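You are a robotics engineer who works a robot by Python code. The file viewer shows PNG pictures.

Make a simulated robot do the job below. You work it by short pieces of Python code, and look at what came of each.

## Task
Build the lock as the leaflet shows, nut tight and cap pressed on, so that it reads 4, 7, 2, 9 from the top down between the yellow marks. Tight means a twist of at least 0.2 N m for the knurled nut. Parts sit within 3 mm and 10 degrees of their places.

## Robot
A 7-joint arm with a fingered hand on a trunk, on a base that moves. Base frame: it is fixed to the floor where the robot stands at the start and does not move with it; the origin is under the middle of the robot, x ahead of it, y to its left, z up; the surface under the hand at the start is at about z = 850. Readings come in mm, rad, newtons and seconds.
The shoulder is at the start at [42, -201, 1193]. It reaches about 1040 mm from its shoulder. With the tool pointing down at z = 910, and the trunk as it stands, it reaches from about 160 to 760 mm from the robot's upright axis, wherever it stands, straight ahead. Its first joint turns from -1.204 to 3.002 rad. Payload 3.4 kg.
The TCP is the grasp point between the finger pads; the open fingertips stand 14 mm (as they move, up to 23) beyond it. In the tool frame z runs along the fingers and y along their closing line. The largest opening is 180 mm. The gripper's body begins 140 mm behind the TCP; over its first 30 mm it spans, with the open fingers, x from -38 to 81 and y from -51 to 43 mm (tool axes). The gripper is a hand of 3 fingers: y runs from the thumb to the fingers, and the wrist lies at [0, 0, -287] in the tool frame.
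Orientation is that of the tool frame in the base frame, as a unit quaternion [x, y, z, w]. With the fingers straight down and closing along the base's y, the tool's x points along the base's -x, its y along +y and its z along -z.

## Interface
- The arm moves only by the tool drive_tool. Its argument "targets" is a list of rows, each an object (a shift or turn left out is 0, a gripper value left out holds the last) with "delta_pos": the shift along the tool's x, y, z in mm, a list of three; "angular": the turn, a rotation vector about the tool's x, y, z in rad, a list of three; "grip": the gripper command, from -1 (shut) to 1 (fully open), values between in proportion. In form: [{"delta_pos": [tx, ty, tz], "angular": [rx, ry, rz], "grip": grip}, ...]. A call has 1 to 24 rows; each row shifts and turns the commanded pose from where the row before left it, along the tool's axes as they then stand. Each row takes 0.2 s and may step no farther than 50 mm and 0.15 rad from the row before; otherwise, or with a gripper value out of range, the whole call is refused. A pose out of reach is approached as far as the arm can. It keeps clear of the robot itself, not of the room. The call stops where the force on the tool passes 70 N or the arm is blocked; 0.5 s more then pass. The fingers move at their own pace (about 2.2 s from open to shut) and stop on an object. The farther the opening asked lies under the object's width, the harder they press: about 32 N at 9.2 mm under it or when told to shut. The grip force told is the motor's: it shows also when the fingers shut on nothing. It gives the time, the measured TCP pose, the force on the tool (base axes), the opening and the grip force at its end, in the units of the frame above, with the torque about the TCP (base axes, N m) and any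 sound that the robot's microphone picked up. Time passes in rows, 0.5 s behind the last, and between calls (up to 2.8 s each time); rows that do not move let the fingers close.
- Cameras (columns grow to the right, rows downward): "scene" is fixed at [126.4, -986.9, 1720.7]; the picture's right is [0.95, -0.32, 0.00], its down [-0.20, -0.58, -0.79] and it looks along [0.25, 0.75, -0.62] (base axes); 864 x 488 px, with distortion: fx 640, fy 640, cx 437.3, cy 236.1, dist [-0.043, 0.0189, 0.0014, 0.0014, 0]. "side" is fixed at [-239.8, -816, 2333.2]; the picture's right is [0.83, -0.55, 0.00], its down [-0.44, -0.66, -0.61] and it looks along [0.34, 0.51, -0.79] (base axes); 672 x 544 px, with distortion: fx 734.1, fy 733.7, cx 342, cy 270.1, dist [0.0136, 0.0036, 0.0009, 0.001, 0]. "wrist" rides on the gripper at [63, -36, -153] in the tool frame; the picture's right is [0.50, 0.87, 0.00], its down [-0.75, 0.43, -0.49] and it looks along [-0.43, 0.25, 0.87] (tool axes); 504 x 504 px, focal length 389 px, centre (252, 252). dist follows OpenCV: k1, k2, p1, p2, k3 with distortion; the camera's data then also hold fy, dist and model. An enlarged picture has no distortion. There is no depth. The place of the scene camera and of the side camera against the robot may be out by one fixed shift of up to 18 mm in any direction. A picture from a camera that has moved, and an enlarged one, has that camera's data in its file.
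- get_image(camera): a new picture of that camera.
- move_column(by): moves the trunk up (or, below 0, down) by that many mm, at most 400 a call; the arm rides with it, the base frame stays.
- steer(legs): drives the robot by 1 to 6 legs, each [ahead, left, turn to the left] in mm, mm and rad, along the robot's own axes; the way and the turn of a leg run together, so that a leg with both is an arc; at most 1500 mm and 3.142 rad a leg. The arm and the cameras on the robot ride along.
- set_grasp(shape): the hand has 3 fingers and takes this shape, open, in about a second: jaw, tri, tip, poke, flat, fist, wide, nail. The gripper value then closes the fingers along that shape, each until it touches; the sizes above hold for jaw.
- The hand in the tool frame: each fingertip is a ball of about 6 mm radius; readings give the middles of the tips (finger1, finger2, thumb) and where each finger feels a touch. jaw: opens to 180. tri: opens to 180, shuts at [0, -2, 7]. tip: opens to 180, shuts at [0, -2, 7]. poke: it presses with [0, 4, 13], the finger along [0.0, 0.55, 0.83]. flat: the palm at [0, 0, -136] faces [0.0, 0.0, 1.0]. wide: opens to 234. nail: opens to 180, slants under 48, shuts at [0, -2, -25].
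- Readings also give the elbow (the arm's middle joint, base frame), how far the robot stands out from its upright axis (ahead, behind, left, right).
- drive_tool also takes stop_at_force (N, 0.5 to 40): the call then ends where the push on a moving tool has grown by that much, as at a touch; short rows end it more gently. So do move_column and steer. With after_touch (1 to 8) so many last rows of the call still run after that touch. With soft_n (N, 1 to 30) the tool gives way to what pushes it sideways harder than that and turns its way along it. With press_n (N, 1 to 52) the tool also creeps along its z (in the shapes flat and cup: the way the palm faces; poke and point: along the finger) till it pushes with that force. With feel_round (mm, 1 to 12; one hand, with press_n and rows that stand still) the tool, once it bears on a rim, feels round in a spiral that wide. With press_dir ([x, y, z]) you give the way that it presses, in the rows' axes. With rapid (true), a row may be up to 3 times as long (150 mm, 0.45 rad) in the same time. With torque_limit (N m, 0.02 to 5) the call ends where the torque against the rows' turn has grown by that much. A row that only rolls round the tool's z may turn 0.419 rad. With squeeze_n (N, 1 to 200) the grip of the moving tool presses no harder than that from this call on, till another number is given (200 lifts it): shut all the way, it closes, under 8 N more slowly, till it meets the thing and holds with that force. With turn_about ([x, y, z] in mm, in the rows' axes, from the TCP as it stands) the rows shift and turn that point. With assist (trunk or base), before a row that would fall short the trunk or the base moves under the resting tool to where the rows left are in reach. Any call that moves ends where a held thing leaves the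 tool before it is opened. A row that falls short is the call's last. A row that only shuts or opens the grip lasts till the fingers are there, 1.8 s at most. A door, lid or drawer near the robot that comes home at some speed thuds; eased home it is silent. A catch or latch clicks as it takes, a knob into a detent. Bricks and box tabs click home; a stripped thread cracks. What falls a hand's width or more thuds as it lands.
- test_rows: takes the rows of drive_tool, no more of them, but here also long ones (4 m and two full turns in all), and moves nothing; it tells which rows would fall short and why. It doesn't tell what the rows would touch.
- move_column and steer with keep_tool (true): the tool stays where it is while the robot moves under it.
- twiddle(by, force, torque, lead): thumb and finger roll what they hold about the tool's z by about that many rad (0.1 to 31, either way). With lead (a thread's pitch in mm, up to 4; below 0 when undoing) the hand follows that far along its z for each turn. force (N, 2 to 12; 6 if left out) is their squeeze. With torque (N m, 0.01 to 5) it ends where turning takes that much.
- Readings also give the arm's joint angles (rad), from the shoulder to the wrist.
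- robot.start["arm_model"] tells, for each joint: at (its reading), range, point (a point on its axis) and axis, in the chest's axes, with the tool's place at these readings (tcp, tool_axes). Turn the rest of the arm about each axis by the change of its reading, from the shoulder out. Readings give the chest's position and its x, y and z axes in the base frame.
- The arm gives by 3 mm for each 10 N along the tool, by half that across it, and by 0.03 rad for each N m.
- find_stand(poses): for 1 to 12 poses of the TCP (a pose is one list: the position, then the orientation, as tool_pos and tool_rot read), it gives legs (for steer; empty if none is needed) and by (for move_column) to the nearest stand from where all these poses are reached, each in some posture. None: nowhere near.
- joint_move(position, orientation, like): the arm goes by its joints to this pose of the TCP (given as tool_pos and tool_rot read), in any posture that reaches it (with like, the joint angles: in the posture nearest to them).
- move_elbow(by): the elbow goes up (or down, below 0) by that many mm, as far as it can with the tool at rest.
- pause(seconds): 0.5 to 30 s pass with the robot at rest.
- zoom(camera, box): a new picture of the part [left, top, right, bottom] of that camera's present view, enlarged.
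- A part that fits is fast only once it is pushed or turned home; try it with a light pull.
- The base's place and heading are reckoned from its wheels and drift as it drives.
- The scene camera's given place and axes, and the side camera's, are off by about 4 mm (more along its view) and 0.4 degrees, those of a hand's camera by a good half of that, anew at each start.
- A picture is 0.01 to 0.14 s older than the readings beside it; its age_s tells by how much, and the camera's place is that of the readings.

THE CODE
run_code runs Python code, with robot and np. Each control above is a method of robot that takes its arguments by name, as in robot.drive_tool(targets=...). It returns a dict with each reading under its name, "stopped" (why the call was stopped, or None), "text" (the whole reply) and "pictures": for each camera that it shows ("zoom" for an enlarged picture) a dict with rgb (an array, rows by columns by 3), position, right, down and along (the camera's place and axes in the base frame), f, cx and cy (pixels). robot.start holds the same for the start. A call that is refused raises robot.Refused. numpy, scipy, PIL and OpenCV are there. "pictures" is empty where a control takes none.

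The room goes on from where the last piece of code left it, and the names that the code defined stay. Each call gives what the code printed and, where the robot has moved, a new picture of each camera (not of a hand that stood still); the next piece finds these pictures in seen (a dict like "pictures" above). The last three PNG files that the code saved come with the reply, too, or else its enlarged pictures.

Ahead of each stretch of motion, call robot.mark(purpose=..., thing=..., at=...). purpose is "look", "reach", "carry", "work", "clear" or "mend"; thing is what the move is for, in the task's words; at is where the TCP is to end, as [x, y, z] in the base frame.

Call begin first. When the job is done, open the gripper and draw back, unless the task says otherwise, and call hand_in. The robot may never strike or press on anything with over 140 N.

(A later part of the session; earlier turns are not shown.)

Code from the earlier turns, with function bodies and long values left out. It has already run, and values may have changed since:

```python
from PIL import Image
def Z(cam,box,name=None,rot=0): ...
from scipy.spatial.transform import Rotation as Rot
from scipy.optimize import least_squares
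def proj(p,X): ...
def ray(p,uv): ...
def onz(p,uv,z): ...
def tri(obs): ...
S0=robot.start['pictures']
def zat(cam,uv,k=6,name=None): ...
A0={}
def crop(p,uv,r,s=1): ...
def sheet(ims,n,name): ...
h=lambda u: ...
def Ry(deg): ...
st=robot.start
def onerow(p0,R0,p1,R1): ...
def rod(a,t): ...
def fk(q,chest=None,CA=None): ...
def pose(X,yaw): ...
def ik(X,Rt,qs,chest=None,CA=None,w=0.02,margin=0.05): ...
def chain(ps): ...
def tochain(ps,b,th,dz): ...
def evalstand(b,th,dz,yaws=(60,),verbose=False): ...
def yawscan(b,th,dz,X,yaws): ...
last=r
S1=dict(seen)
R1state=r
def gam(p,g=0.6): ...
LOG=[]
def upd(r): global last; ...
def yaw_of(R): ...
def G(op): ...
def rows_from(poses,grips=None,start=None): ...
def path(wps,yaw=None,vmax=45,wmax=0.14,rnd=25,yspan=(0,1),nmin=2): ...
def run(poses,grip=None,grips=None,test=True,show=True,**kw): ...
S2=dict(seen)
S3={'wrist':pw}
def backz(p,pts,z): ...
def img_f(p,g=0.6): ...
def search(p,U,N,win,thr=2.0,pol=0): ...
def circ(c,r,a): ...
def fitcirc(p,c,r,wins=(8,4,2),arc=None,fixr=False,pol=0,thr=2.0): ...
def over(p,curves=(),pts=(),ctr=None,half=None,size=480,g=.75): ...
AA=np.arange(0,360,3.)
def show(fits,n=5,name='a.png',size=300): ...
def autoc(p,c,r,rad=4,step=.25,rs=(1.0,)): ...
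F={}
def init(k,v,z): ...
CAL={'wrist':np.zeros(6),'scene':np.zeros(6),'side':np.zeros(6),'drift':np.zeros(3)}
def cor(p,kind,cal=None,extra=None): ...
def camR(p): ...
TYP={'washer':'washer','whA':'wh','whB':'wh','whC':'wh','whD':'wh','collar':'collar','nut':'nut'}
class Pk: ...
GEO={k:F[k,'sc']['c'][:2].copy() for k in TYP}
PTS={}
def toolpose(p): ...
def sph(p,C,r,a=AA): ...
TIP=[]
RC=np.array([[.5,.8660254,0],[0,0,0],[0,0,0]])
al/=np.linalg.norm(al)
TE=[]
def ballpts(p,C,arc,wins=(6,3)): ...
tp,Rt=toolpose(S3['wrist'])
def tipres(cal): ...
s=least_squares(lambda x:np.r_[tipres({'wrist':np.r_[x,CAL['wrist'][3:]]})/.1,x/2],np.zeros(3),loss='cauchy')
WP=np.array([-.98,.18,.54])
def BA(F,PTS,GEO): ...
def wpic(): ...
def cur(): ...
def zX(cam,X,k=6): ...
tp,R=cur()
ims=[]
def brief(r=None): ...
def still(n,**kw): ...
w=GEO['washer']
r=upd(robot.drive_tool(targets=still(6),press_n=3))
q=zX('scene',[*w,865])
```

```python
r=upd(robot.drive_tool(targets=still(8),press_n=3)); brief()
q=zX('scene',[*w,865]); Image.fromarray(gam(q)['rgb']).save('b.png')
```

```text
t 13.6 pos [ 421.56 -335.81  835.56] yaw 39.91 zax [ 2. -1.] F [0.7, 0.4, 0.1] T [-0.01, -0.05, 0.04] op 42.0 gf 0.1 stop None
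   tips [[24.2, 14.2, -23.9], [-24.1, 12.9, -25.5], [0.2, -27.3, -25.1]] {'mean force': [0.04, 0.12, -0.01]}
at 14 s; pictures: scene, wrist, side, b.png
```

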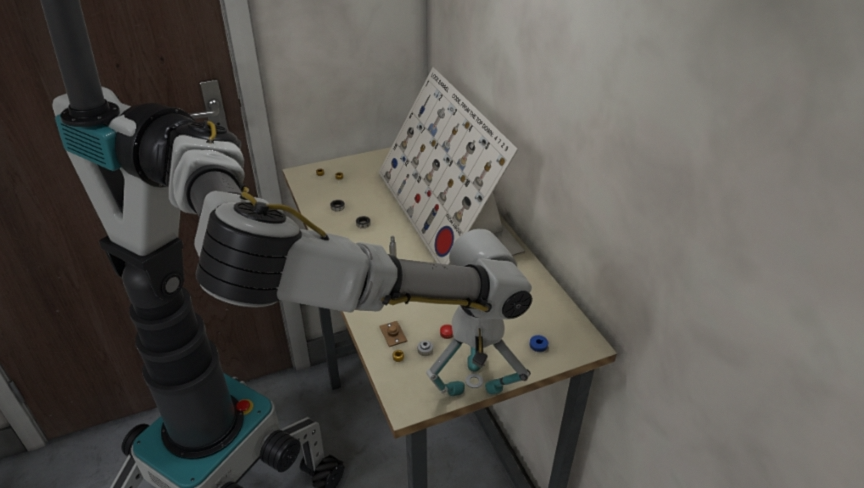

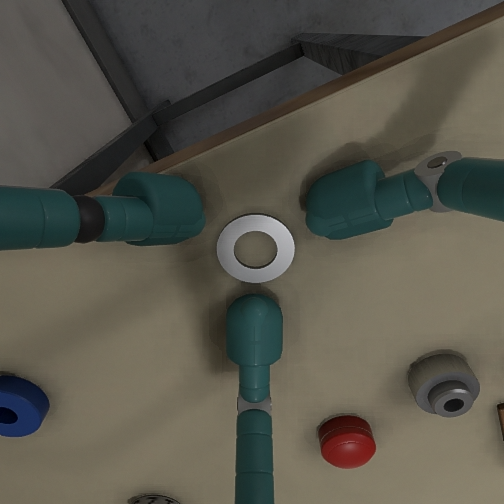

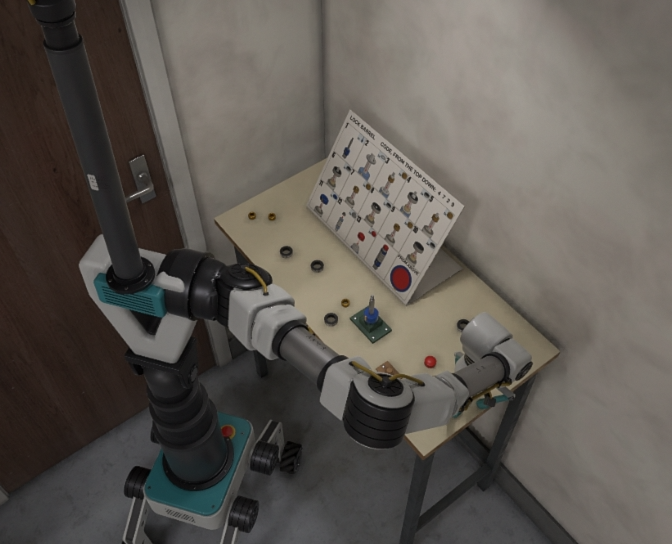

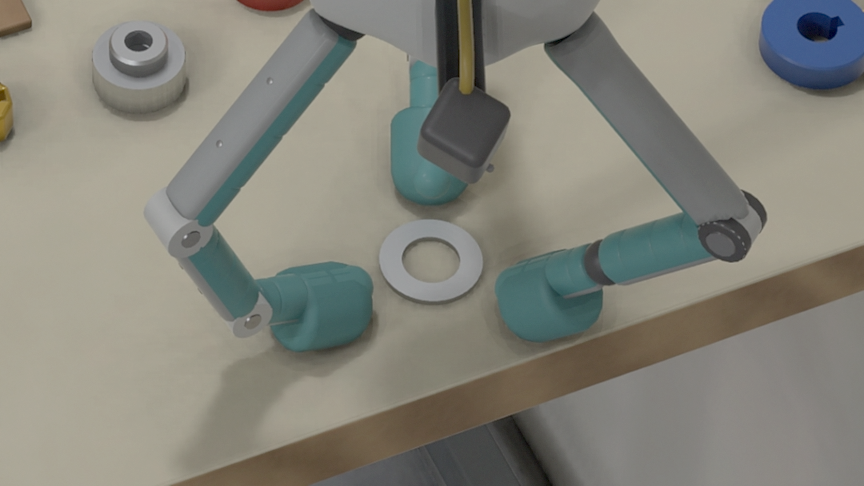

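```python
def fit3(q,c,r,**kw):
    """circle of known radius: middle in 3-D (level circle)"""
    c0,rr=autoc(q,c,r,rad=kw.pop('rad',3),rs=np.arange(.94,1.07,.01)); f=fitcirc(q,c0,rr,wins=(4,2),**kw)
    f['X']=q['position']+(f['c']-q['position'])*r/f['r']; return f
def totool(q,X):
    tp,Rt=toolpose(q); return (np.array(X)-tp)@Rt
q=zX('wrist',[*w,857],4); f=fit3(q,[*w,857.4],14.96); print(f['X'],totool(q,f['X']),f['n'],f['rms'],q['age_s'])
fi=fit3(q,f['X'],8.4); print(fi['c'],fi['r'])
print([ (l['time'],l['tool_pos'],l['chest position']) for l in LOG])
show([[f,fi]],1,size=500)
```

```text
[ 421.62 -335.1   857.2 ] [ -0.52   0.45 -21.64] 120 0.22803936731613303 0.048
[ 421.63 -335.09  857.2 ] 8.443339739230227
[(3.3, [322.2, 201.2, 1197.5], [-89.9, 110.5, 1194.3]), (6.2, [363.3, -39.7, 1066.4], [-89.3, 108.2, 1194.5]), (8.8, [415.6, -330.5, 866.6], [-90.4, 107.0, 1193.9]), (10.0, [420.9, -334.3, 849.0], [-90.3, 107.1, 1193.7]), (11.7, [420.7, -334.1, 842.9], [-90.3, 107.1, 1193.7]), (13.6, [420.4, -335.1, 835.9], [-90.3, 107.1, 1193.7])]
at 14 s; pictures: a.png
```

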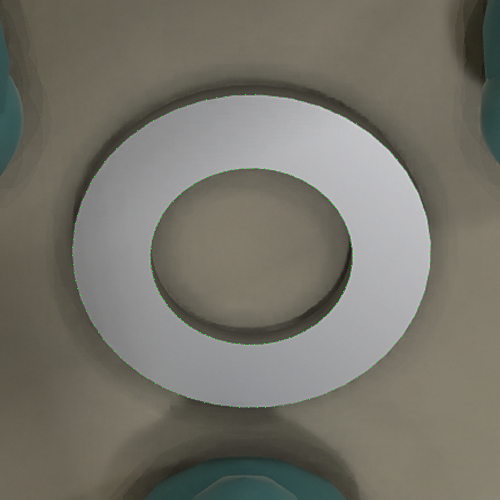

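```python
r=upd(robot.drive_tool(targets=still(5),press_n=3)); brief(); print(r['tool_pos'])
if r['mean force'][2]>1.2 or r['wrist_force'][2]>2:
    robot.mark(purpose="work",thing="pinch the washer",at=[420,-334,834])
    r=upd(robot.drive_tool(targets=still(1,grip=-1)+still(2),press_n=3,squeeze_n=5)); brief(); print(r['text'])
q=zX('wrist',[*w,857],4); Image.fromarray(gam(q)['rgb']).save('a.png')
q=zX('scene',[*w,865]); Image.fromarray(gam(q)['rgb']).save('b.png')
```

```text
t 15.0 pos [ 421.19 -334.69  831.94] yaw 40.08 zax [ 3. -2.] F [0.6, 0.5, 3.3] T [-0.07, -0.01, -0.02] op 42.1 gf 0.0 stop None
   tips [[24.2, 14.2, -23.9], [-24.1, 12.9, -25.5], [0.2, -27.3, -25.1]] {'mean force': [0.42, 0.11, 0.97], 'touch': [[20.4, 12.9, -17.2], None, [-0.2, -26.2, -18.2]]}
[420.8, -334.0, 832.5]
t 16.3 pos [ 420.88 -335.1   832.18] yaw 40.03 zax [ 2. -1.] F [-0.3, 0.2, 2.2] T [0.0, 0.01, -0.01] op 21.7 gf 5.0 stop None
   tips [[16.4, 10.0, -24.2], [-17.4, 9.3, -23.8], [-0.4, -15.2, -24.5]] {'mean force': [0.52, -0.78, 3.92], 'touch': [[12.7, 6.0, -18.6], [-12.5, 9.8, -18.9], [-1.3, -13.7, -19.0]]}
time: 16.3
tool_pos: [420.6, -334.5, 832.9]
tool_rot: [-0.342, 0.94, -0.001, 0.002]
wrist_force: [-0.3, 0.2, 2.2]
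mean force: [0.52, -0.78, 3.92]
torque: [0.0, 0.01, -0.01]
opening: 21.7
grasp_force: 5.0
shape: nail
fingertips: [[16.4, 10.0, -24.2], [-17.4, 9.3, -23.8], [-0.4, -15.2, -24.5]]
touch: [[12.7, 6.0, -18.6], [-12.5, 9.8, -18.9], [-1.3, -13.7, -19.0]]
joint angles: [1.222, 2.257, -1.681, 1.737, -1.367, 1.096, 0.991]
elbow: [100.5, -404.4, 1281.4]
joints allow a turn about the tool's z of: [2.094, -4.014]
trunk travel left (down, up): [-300.0, 242.0]
robot x, y, heading: [-112.2, 99.5, 0.7]
stands out: [285.0, 285.0, 263.0, 785.0]
chest position: [-90.7, 107.4, 1193.7]
chest axes: [[0.7612, 0.6445, -0.0716], [-0.6459, 0.7634, 0.0063], [0.0587, 0.0415, 0.9974]]
at 16 s; pictures: scene, wrist, side, a.png, b.png
```

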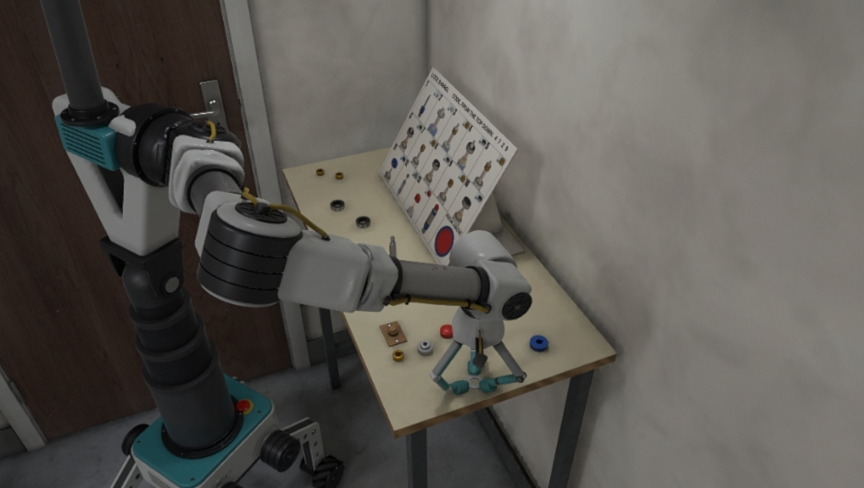

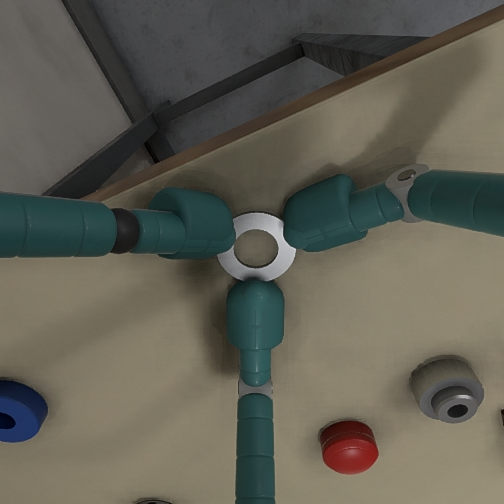

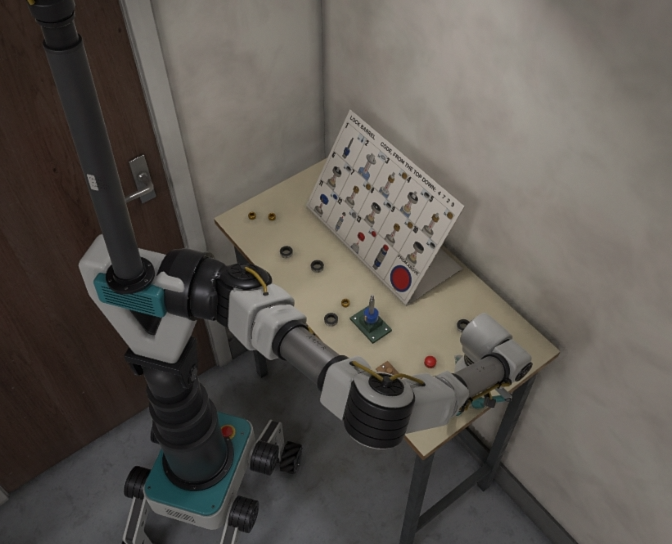

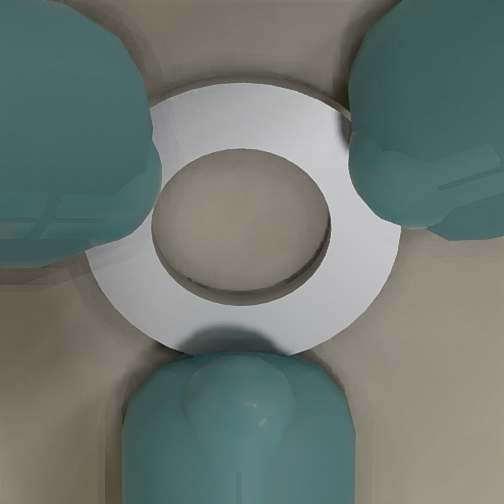

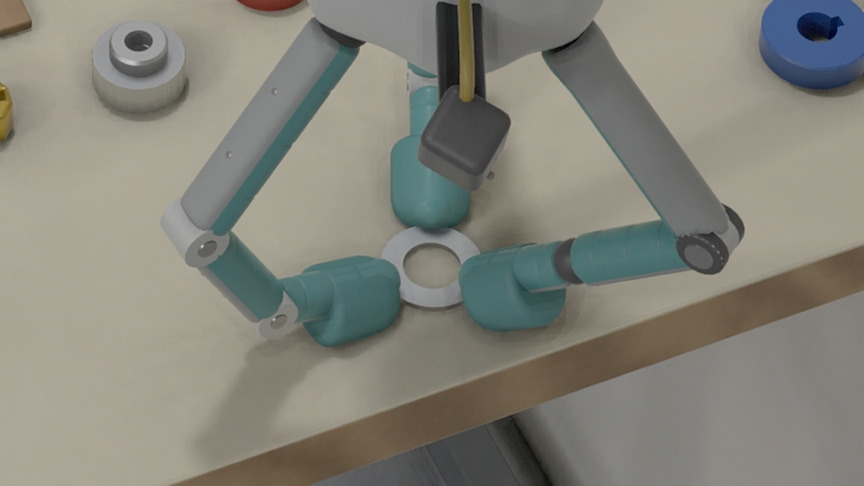

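```python
TAB=850.
def BA(F,PTS,GEO,extra=None):
    d=dict(CAL); d.update(GEO)
    ws=sorted({v for (k,v) in list(F)+list(PTS) if v[0]=='w'})
    for v in ws: d['e_'+v]=np.zeros(6)
    pk=Pk(d)
    def res(x,detail=False):
        o=pk.un(x); out=[]; det={}
        for (k,v),f in F.items():
            q=cor(f['p'],v,o,o.get('e_'+v)); z,r_=o['T'+TYP[k]]; X=backz(q,f['E'][::3],z); sc=q['f']/np.linalg.norm(q['position']-[*o[k],z])
            e=(np.hypot(X[:,0]-o[k][0],X[:,1]-o[k][1])-r_)*sc; det[k,v]=np.sqrt((e**2).mean()); out.append(e/(.5*np.sqrt(len(e)/4)))
        for (k,v),(p,uv) in PTS.items():
            e=proj(cor(p,v,o,o.get('e_'+v)),o[k])[0]-uv; det[k,v]=np.linalg.norm(e); out.append(e/1.)
        out+=[(o['wrist']-np.r_[WP,0,0,0])/[.6,1.5,5,4,4,4],o['scene']/[12,12,12,7,7,7],o['side']/[12,12,12,7,7,7],o['drift']/[5,5,10]]
        out+=[o['e_'+v]/[.6,.6,.6,1,1,1] for v in ws]
        out.append([(o['Twasher'][0]-851.8)/.3,(o['Twasher'][1]-14.98)/.03,(o['Twh'][1]-17)/.03])
        if extra: out.append(extra(o))
        return det if detail else np.concatenate(out)
    s=least_squares(res,pk.x0,loss='soft_l1',f_scale=2.,x_scale='jac'); o=pk.un(s.x)
    C=np.linalg.pinv(s.jac.T@s.jac); sd=pk.un(np.sqrt(np.diag(C)))
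    for k in CAL: CAL[k]=o[k].copy()
    for k in GEO: GEO[k]=o[k].copy()
    return o,sd,res(s.x,True)
F['washer','w4']=f
qh=zX('wrist',[*w,857],4); fh=fit3(qh,[421.6,-335.1,857.2],8.44); print('held',totool(qh,fh['X']))
def held_res(o):
    # the held washer's middle lies where the three touches say
    q=cor(qh,'w',o); tp,Rt=toolpose(q); C=tp+Rt@np.array([-.4,.6,-18.8]); X=backz(q,fh['E'][::6],C[2])
    s=np.linalg.lstsq(np.c_[2*X[:,:2]-2*C[:2],np.ones(len(X))],((X[:,:2]-C[:2])**2).sum(1),rcond=None)[0]
    return s[:2]/.6
o,sd,det=BA(F,PTS,GEO,held_res); print(CAL); print(GEO); print({k:v for k,v in o.items() if k[:2]=='e_'}); print(max(det.values()))
```

```text
held [  1.38  -0.5  -24.65]
{'wrist': array([-0.97, -0.78,  6.03, -3.14,  0.91,  1.44]), 'scene': array([ 2.45, -1.51, -7.46, -2.86, -0.58,  3.11]), 'side': array([  3.34,  -4.6 , -12.14,   1.88,  -1.62,  -1.54]), 'drift': array([ 2.57,  1.78, -2.15])}
{'washer': array([ 421.03, -332.33]), 'whA': array([ 542.68, -176.23]), 'whB': array([286.06,  16.34]), 'whC': array([346.07, 173.35]), 'whD': array([303.97, 257.43]), 'collar': array([ 563.28, -292.05]), 'nut': array([ 362.76, -237.35]), 'Twasher': array([851.81,  14.99]), 'Twh': array([859.51,  17.  ]), 'Tcollar': array([858.9 ,  16.98]), 'Tnut': array([860.73,  13.98]), 'top': array([359.45, -46.77, 971.7 ]), 's1': array([336.66, -13.57, 857.74]), 's2': array([341.6 , -83.57, 857.72]), 's3': array([381.52, -80.7 , 857.68]), 'key': array([352.61, -47.29, 952.99]), 'yel': array([342.23, -48.16, 902.98])}
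{'e_w0': array([ 0.  ,  0.15, -0.18,  0.16,  0.39,  0.14]), 'e_w1': array([-0.09, -0.34, -0.46, -0.67,  0.2 , -0.01]), 'e_w2': array([-0.16,  0.18,  0.78,  0.66,  0.57,  0.39]), 'e_w3': array([-0.71, -0.37, -0.07, -0.48, -0.78, -0.44]), 'e_w4': array([ 1.36,  0.35,  0.09,  0.19, -0.36,  0.01])}
1.314105953080614
at 16 s; pictures: 764_zoom.png
```

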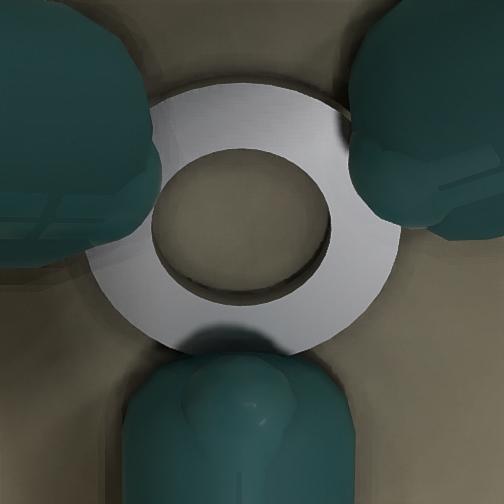

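```python
def cur():
    tp,Rt=toolpose(wpic()); return (tp+np.array(last['tool_pos']))/2,Rot.concatenate([Rot.from_matrix(Rt),Rot.from_quat(last['tool_rot'])]).mean()
SP=GEO['top'].copy()
robot.mark(purpose="carry",thing="washer",at=[float(SP[0]),float(SP[1]),885])
p,R=cur(); lift=[(p+[0,0,8*i],R) for i in (1,2,3)]
_cur=cur; cur=lambda:(lift[-1][0],R)
rest=path([p+[0,0,70],[SP[0]+10,SP[1]-70,975],[SP[0],SP[1],975],[SP[0],SP[1],962]],40,vmax=40,rnd=40); cur=_cur
run(lift+rest)
q=zX('wrist',SP+[0,0,5],4); Image.fromarray(gam(q)['rgb']).save('a.png')
```

```text
t 19.2 pos [ 372.28 -123.01  969.91] yaw 39.99 zax [-3. -0.] F [0.2, -0.1, -0.4] T [0.07, -0.03, 0.01] op 3.4 gf 0.1 stop stopped in row 13: the held thing left the tool; the commanded pose is now the measured one
   tips [[6.4, 3.7, -25.4], [-8.5, 4.7, -24.2], [-0.6, -8.6, -24.2]] {'heard': 'thud', 'stopped in row 13': 'the held thing left the tool; the commanded pose is now the measured one'}
at 19 s; pictures: scene, wrist, side, a.png
```

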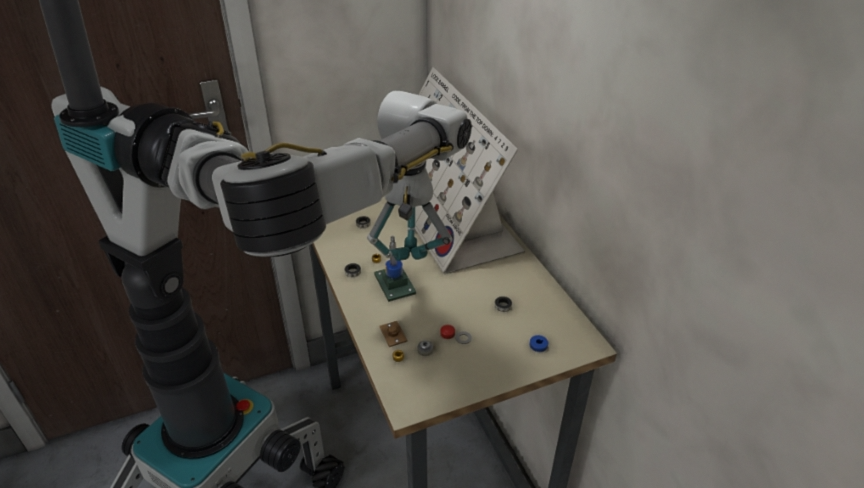

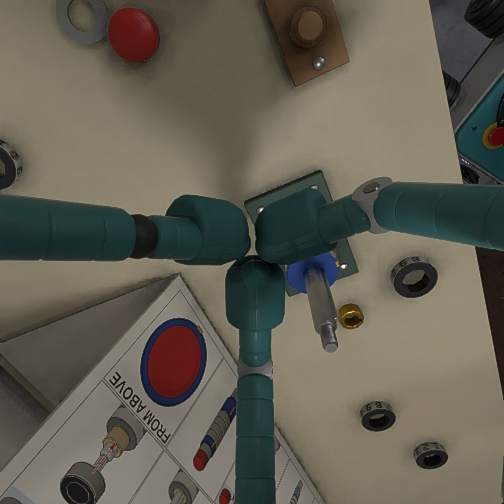

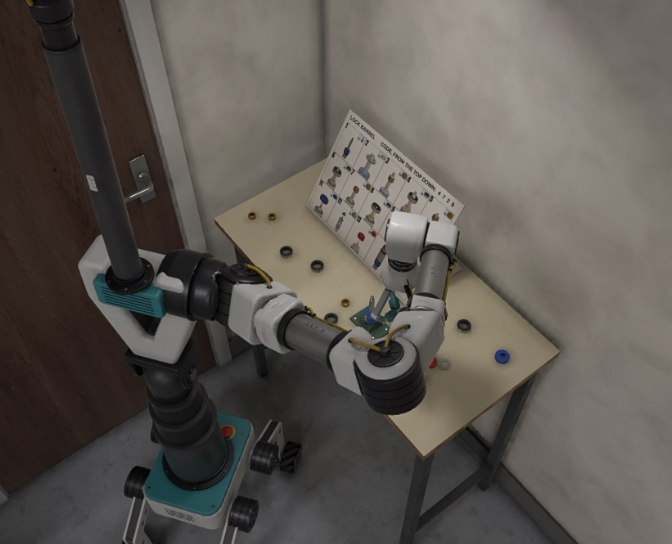

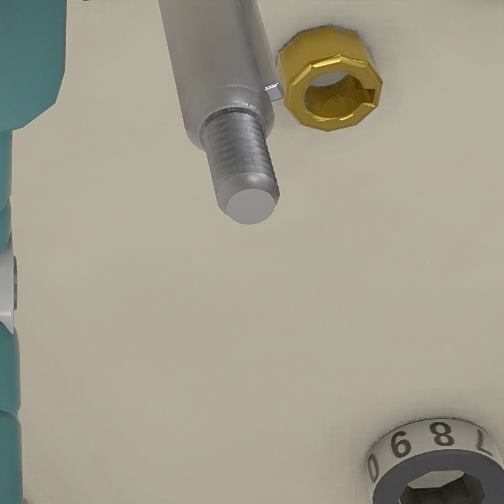

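```python
Sx=dict(seen)
A5={}
q=cor(zat('scene',(455,335)),'sc'); A5['sc']=q; q2=cor(zat('wrist',(105,30),4),'w'); A5['w']=q2
c0=onz(cor(Sx['scene'],'sc'),(463,338),851.8); c,rr=autoc(q,c0,15,rad=4); fw=fitcirc(q,c,15,wins=(3,2)); print(fw['c'],fw['r'])
c,rr=autoc(q2,fw['c'],15,rad=4); fw2=fitcirc(q2,c,15,wins=(3,2)); print(fw2['c'],fw2['r'])
for qq in (cor(A0['cap','scene'],'sc'),q):
    c,rr=autoc(qq,[414,-208,850],13,rad=6,rs=np.arange(.9,1.1,.02)); print(c,rr)
d=np.abs(Sx['scene']['rgb'].astype(int)-S1['scene']['rgb']).sum(-1)
q0_=cor(A0['cap','scene'],'sc')
capc=circ([414,-208,850],13,AA)
sheet([over(q0_,[capc],half=130,size=520),over(q,[capc,circ(fw['c'],15,AA)],half=130,size=520),over(q2,[capc,circ(fw2['c'],15,AA)],half=200,size=520)],3,'a.png')
# spindle seen from here
qs=zX('wrist',SP+[0,0,-5]); A5['sp']=qs; Image.fromarray(gam(qs)['rgb']).resize((1008,1008),Image.BICUBIC).save('b.png')
l=LOG[-2]; tp,Rt=toolpose(qh); qq=cor(qh,'w')
over(qq,[sph(qq,tp+Rt@t_,6) for t_ in l['fingertips']]+[sph(qq,tp+Rt@t_,.6) for t_ in l['touch']],ctr=(252,252),half=250,size=1000,g=.5).save('c.png')
```

```text
[ 439.26 -231.51  851.8 ] 14.98670569757985
[ 437.86 -232.25  851.8 ] 14.879688035217299
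[ 417.5 -202.   850. ] 13.52
[ 418.25 -202.25  850.  ] 13.780000000000001
at 19 s; pictures: a.png, b.png, c.png
```

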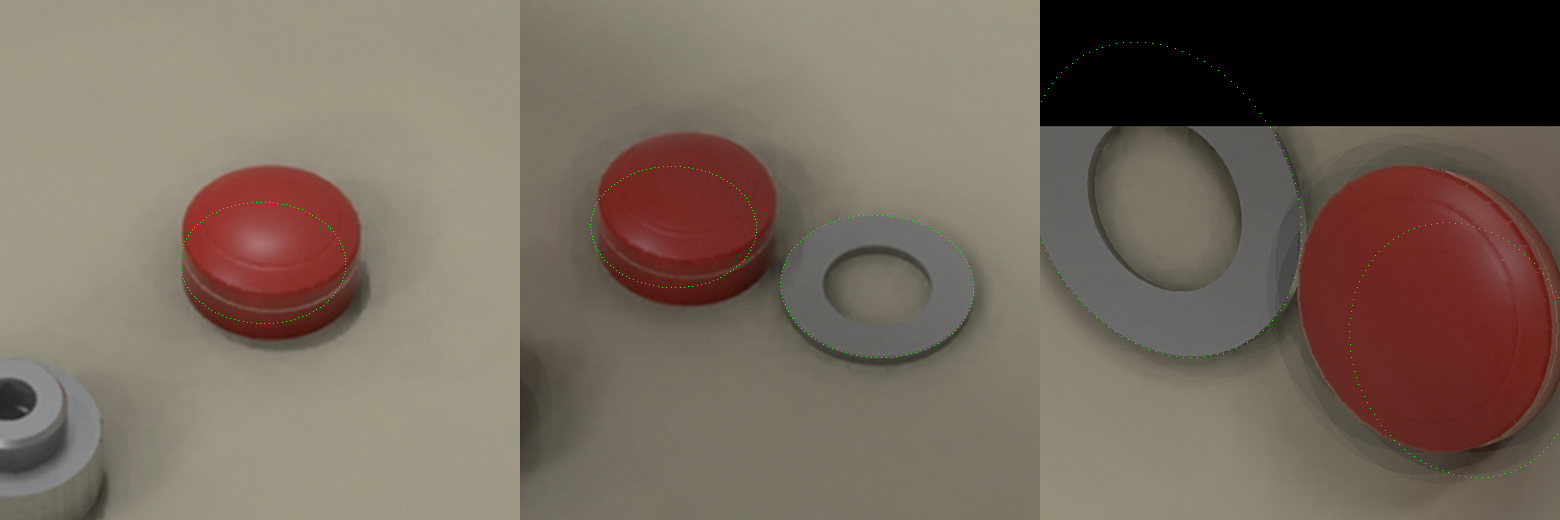

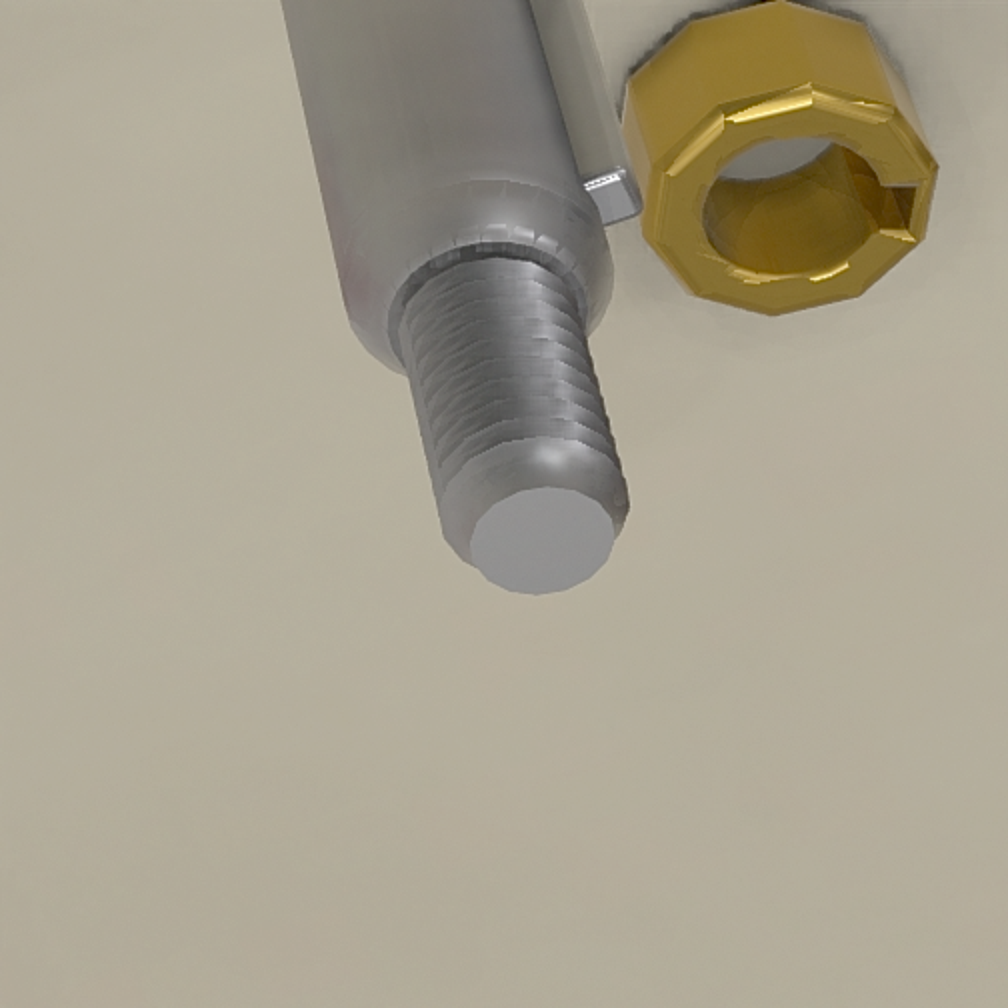

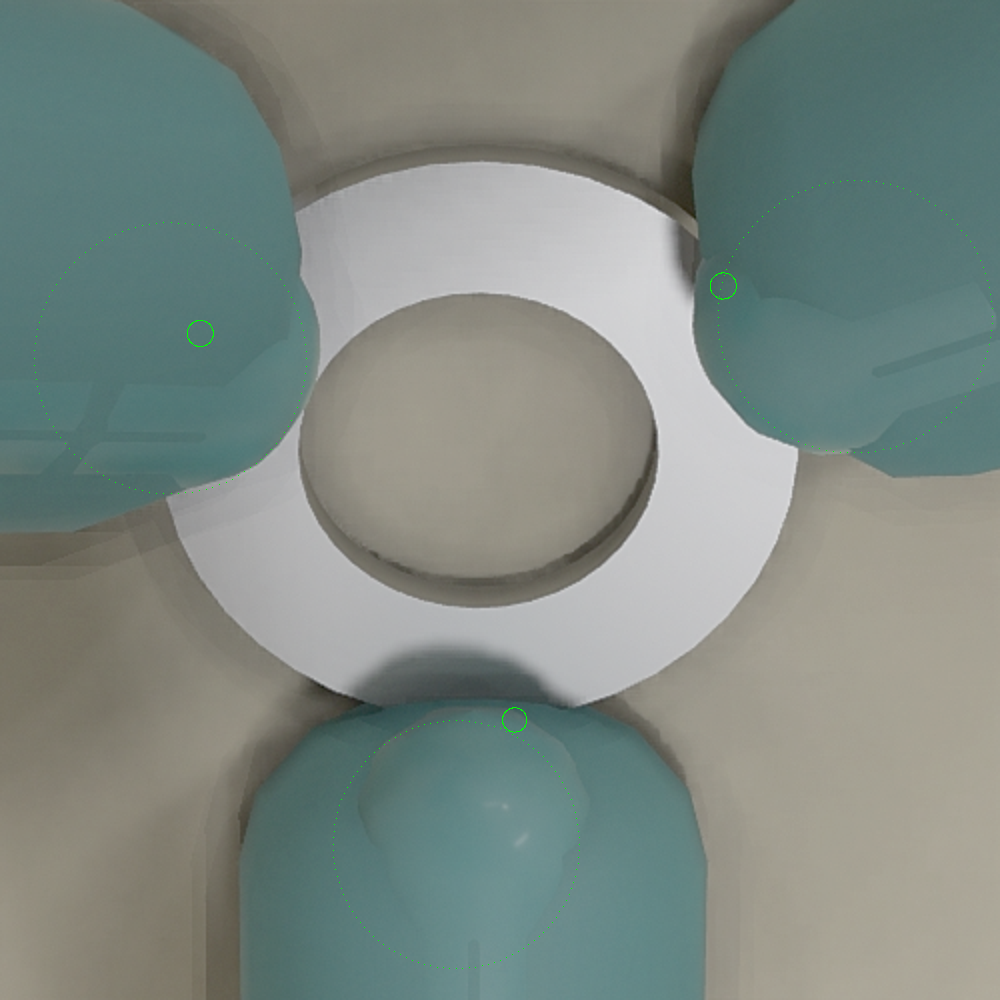

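```python
w=np.array([438.6,-231.9])
robot.mark(purpose="mend",thing="washer that slipped",at=[float(w[0]),float(w[1]),832])
run(path([[w[0],w[1],890],[w[0],w[1],850]],49,vmax=35,rnd=30),grip=G(40))
q=zX('wrist',[*w,852],4); f=fit3(q,[*w,851.8],14.99); print(f['X'],totool(q,f['X']),f['n'],f['rms'])
show([f],1,size=600)
```

```text
t 21.5 pos [ 441.62 -233.3   849.77] yaw 49.14 zax [0. 1.] F [0.2, -0.3, 0.0] T [0.03, 0.0, -0.04] op 39.5 gf 0.1 stop None
   tips [[22.7, 12.5, -24.8], [-23.4, 13.4, -25.8], [0.8, -26.5, -24.0]] {}
[ 439.67 -231.82  851.02] [-0.53  2.26 -1.69] 120 0.22267882669758293
at 21 s; pictures: scene, wrist, side, a.png
```

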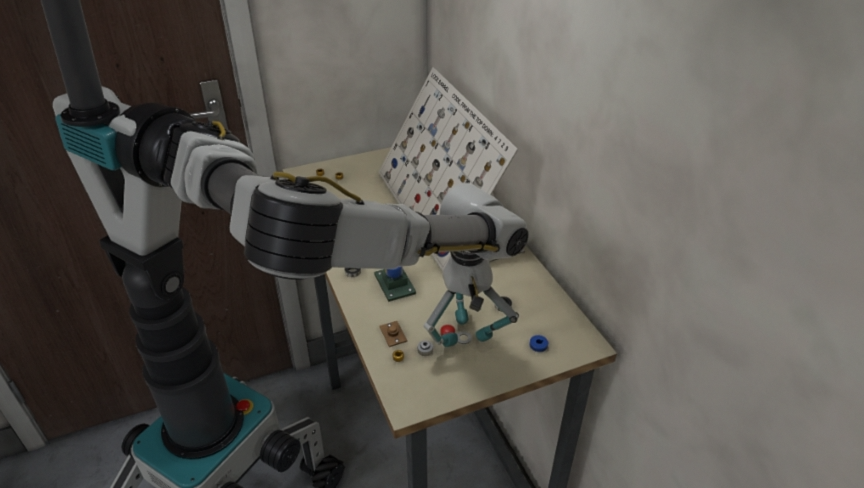

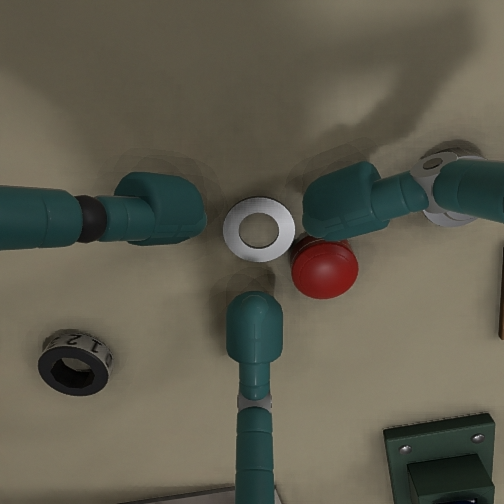

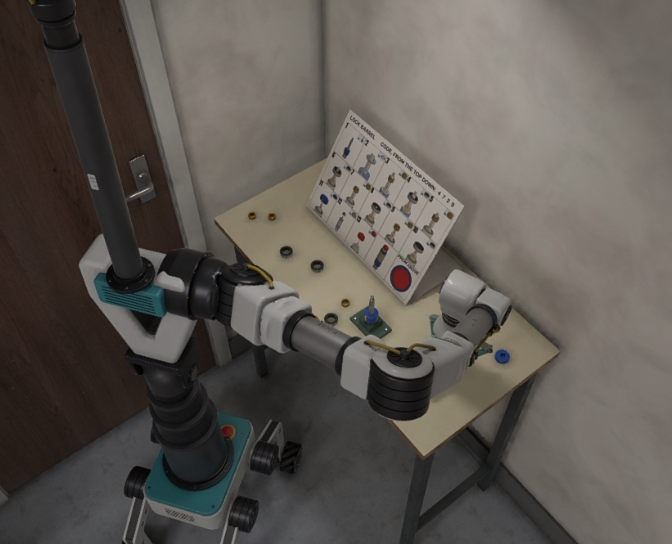

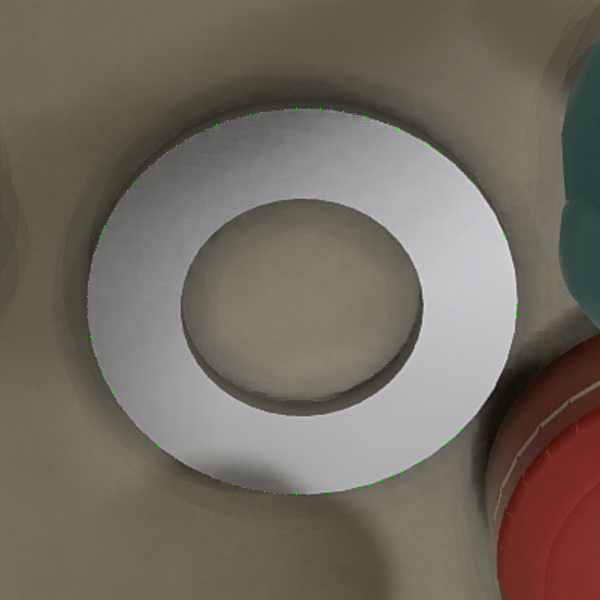

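```python
def rel(ds,grip=None,show=True,**kw):
    rows=[dict(delta_pos=[float(x) for x in d[:3]],angular=[0,0,float(d[3]) if len(d)>3 else 0]) for d in ds]
    if grip is not None: rows[0]['grip']=grip
    r=upd(robot.drive_tool(targets=rows,**kw))
    if show: brief()
    return r
rel([(-.5,2.0,4),(0,0,7),(0,0,4.5)],show=False)
r=upd(robot.drive_tool(targets=still(6),press_n=4)); brief()
q=zX('wrist',[*w,852],4); f=fit3(q,[*w,851.8],14.99); print(f['X'],totool(q,f['X']),f['n'],f['rms'])
show([f],1,size=600)
q=zX('scene',[*w,860]); Image.fromarray(gam(q)['rgb']).resize((1728,972),Image.BICUBIC).save('b.png')
```

```text
t 23.9 pos [ 440.43 -231.61  831.67] yaw 49.11 zax [ 5. -2.] F [1.8, -1.1, 3.8] T [-0.07, -0.04, 0.01] op 39.8 gf 0.1 stop None
   tips [[22.7, 12.5, -24.8], [-23.4, 13.4, -25.8], [0.5, -26.3, -24.7]] {'mean force': [0.22, -0.59, 2.04], 'touch': [None, None, [0.7, -26.2, -17.7]]}
[ 439.95 -231.95  851.41] [  0.63   0.04 -19.66] 120 0.260896024876476
at 24 s; pictures: scene, wrist, side, a.png, b.png
```

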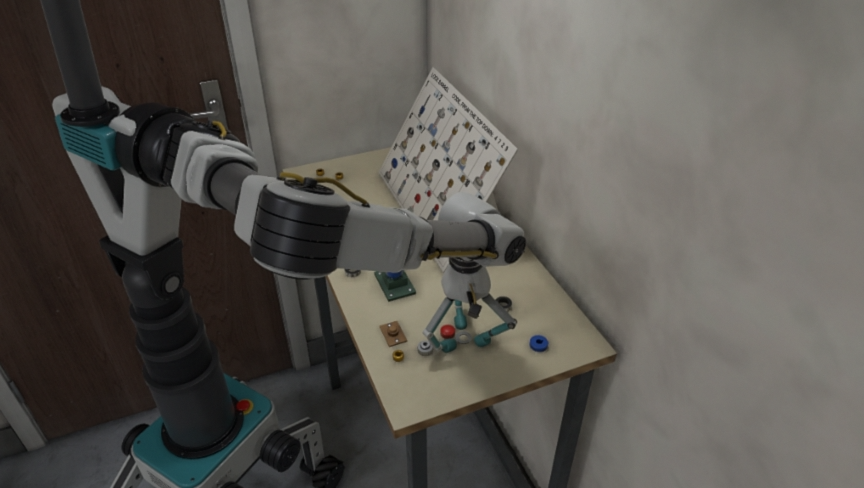

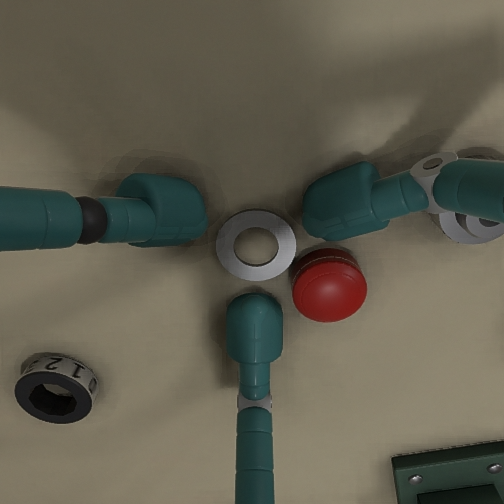

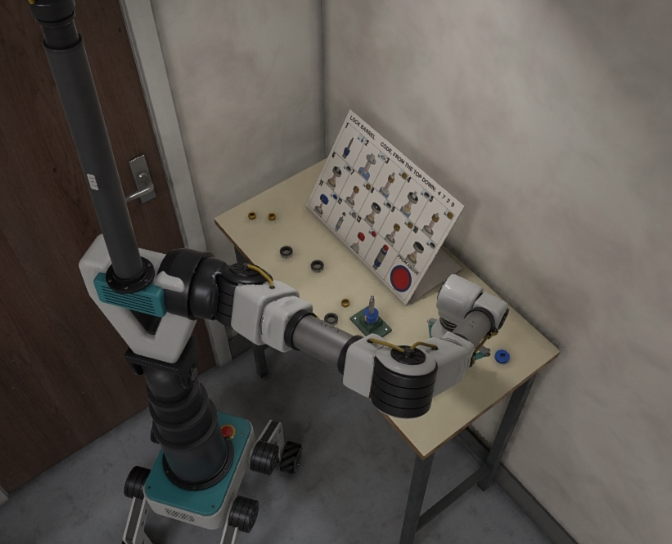

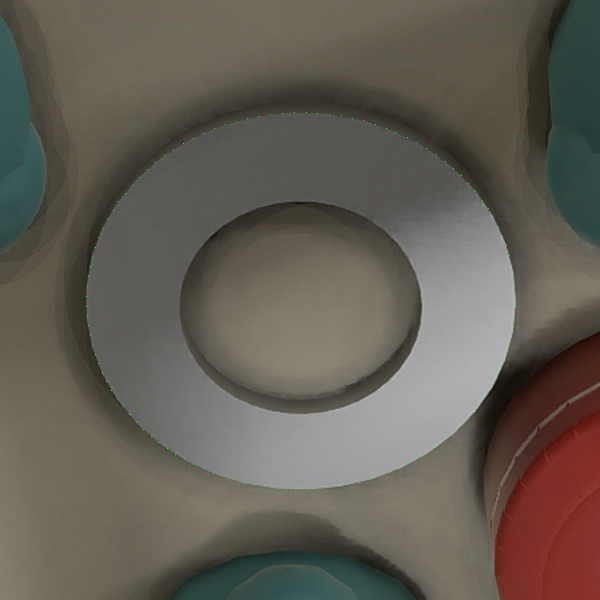

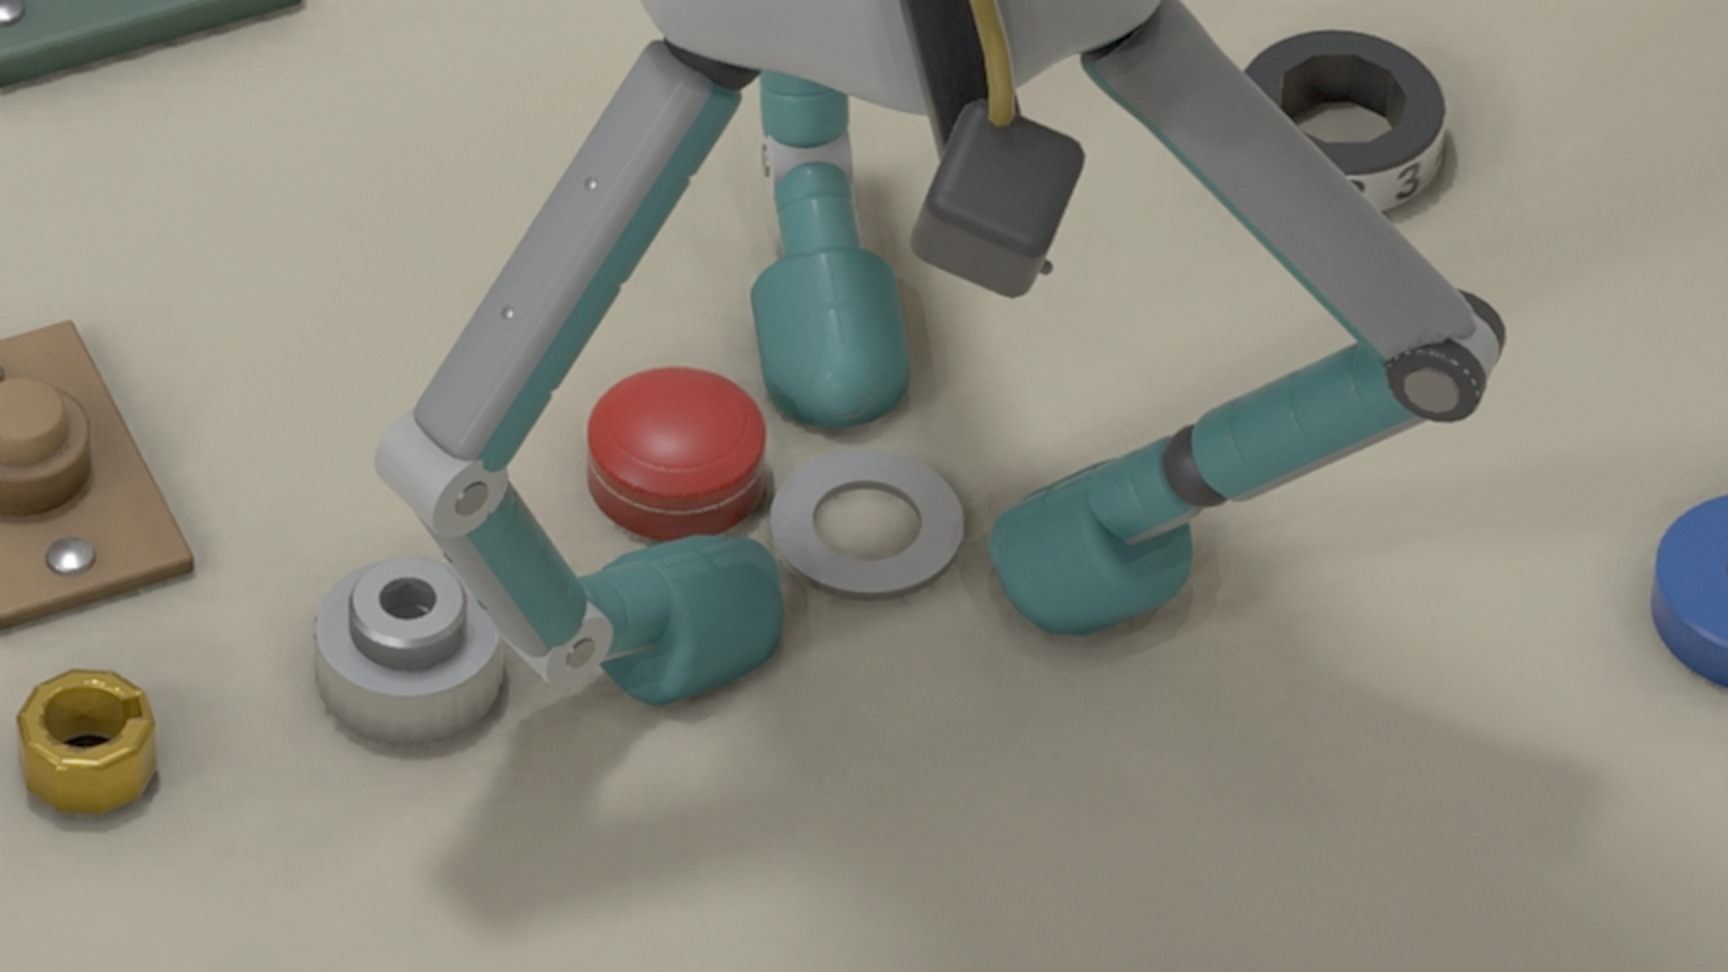

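```python
q=cor(wpic(),'w'); tp,Rt=toolpose(q)
def onplane(uv,az):
    o_=(q['position']-tp)@Rt; d=ray(q,uv)@Rt; n=np.array([-np.sin(np.radians(az)),np.cos(np.radians(az)),0]); X=o_-d*(o_@n)/(d@n); return np.hypot(X[0],X[1]),X[2]
print('thumb joint',onplane((90,220),-90),'f1 joint',onplane((428,181),30))
qs=cor(Sx['scene'],'sc')
a=Z('wrist',[60,150,220,310]); b=Z('wrist',[295,135,455,295])
sheet([Image.fromarray(gam(a,.5)['rgb']).resize((800,800),Image.BICUBIC),Image.fromarray(gam(b,.5)['rgb']).resize((800,800),Image.BICUBIC)],2,'a.png')
q=zX('side',[*w,865]); Image.fromarray(gam(q)['rgb']).resize((1008,816),Image.BICUBIC).save('b.png')
```

```text
thumb joint (np.float64(52.142096067822365), np.float64(-50.91882649574529)) f1 joint (np.float64(61.40281297386837), np.float64(-31.957682903084944))
at 24 s; pictures: a.png, b.png
```

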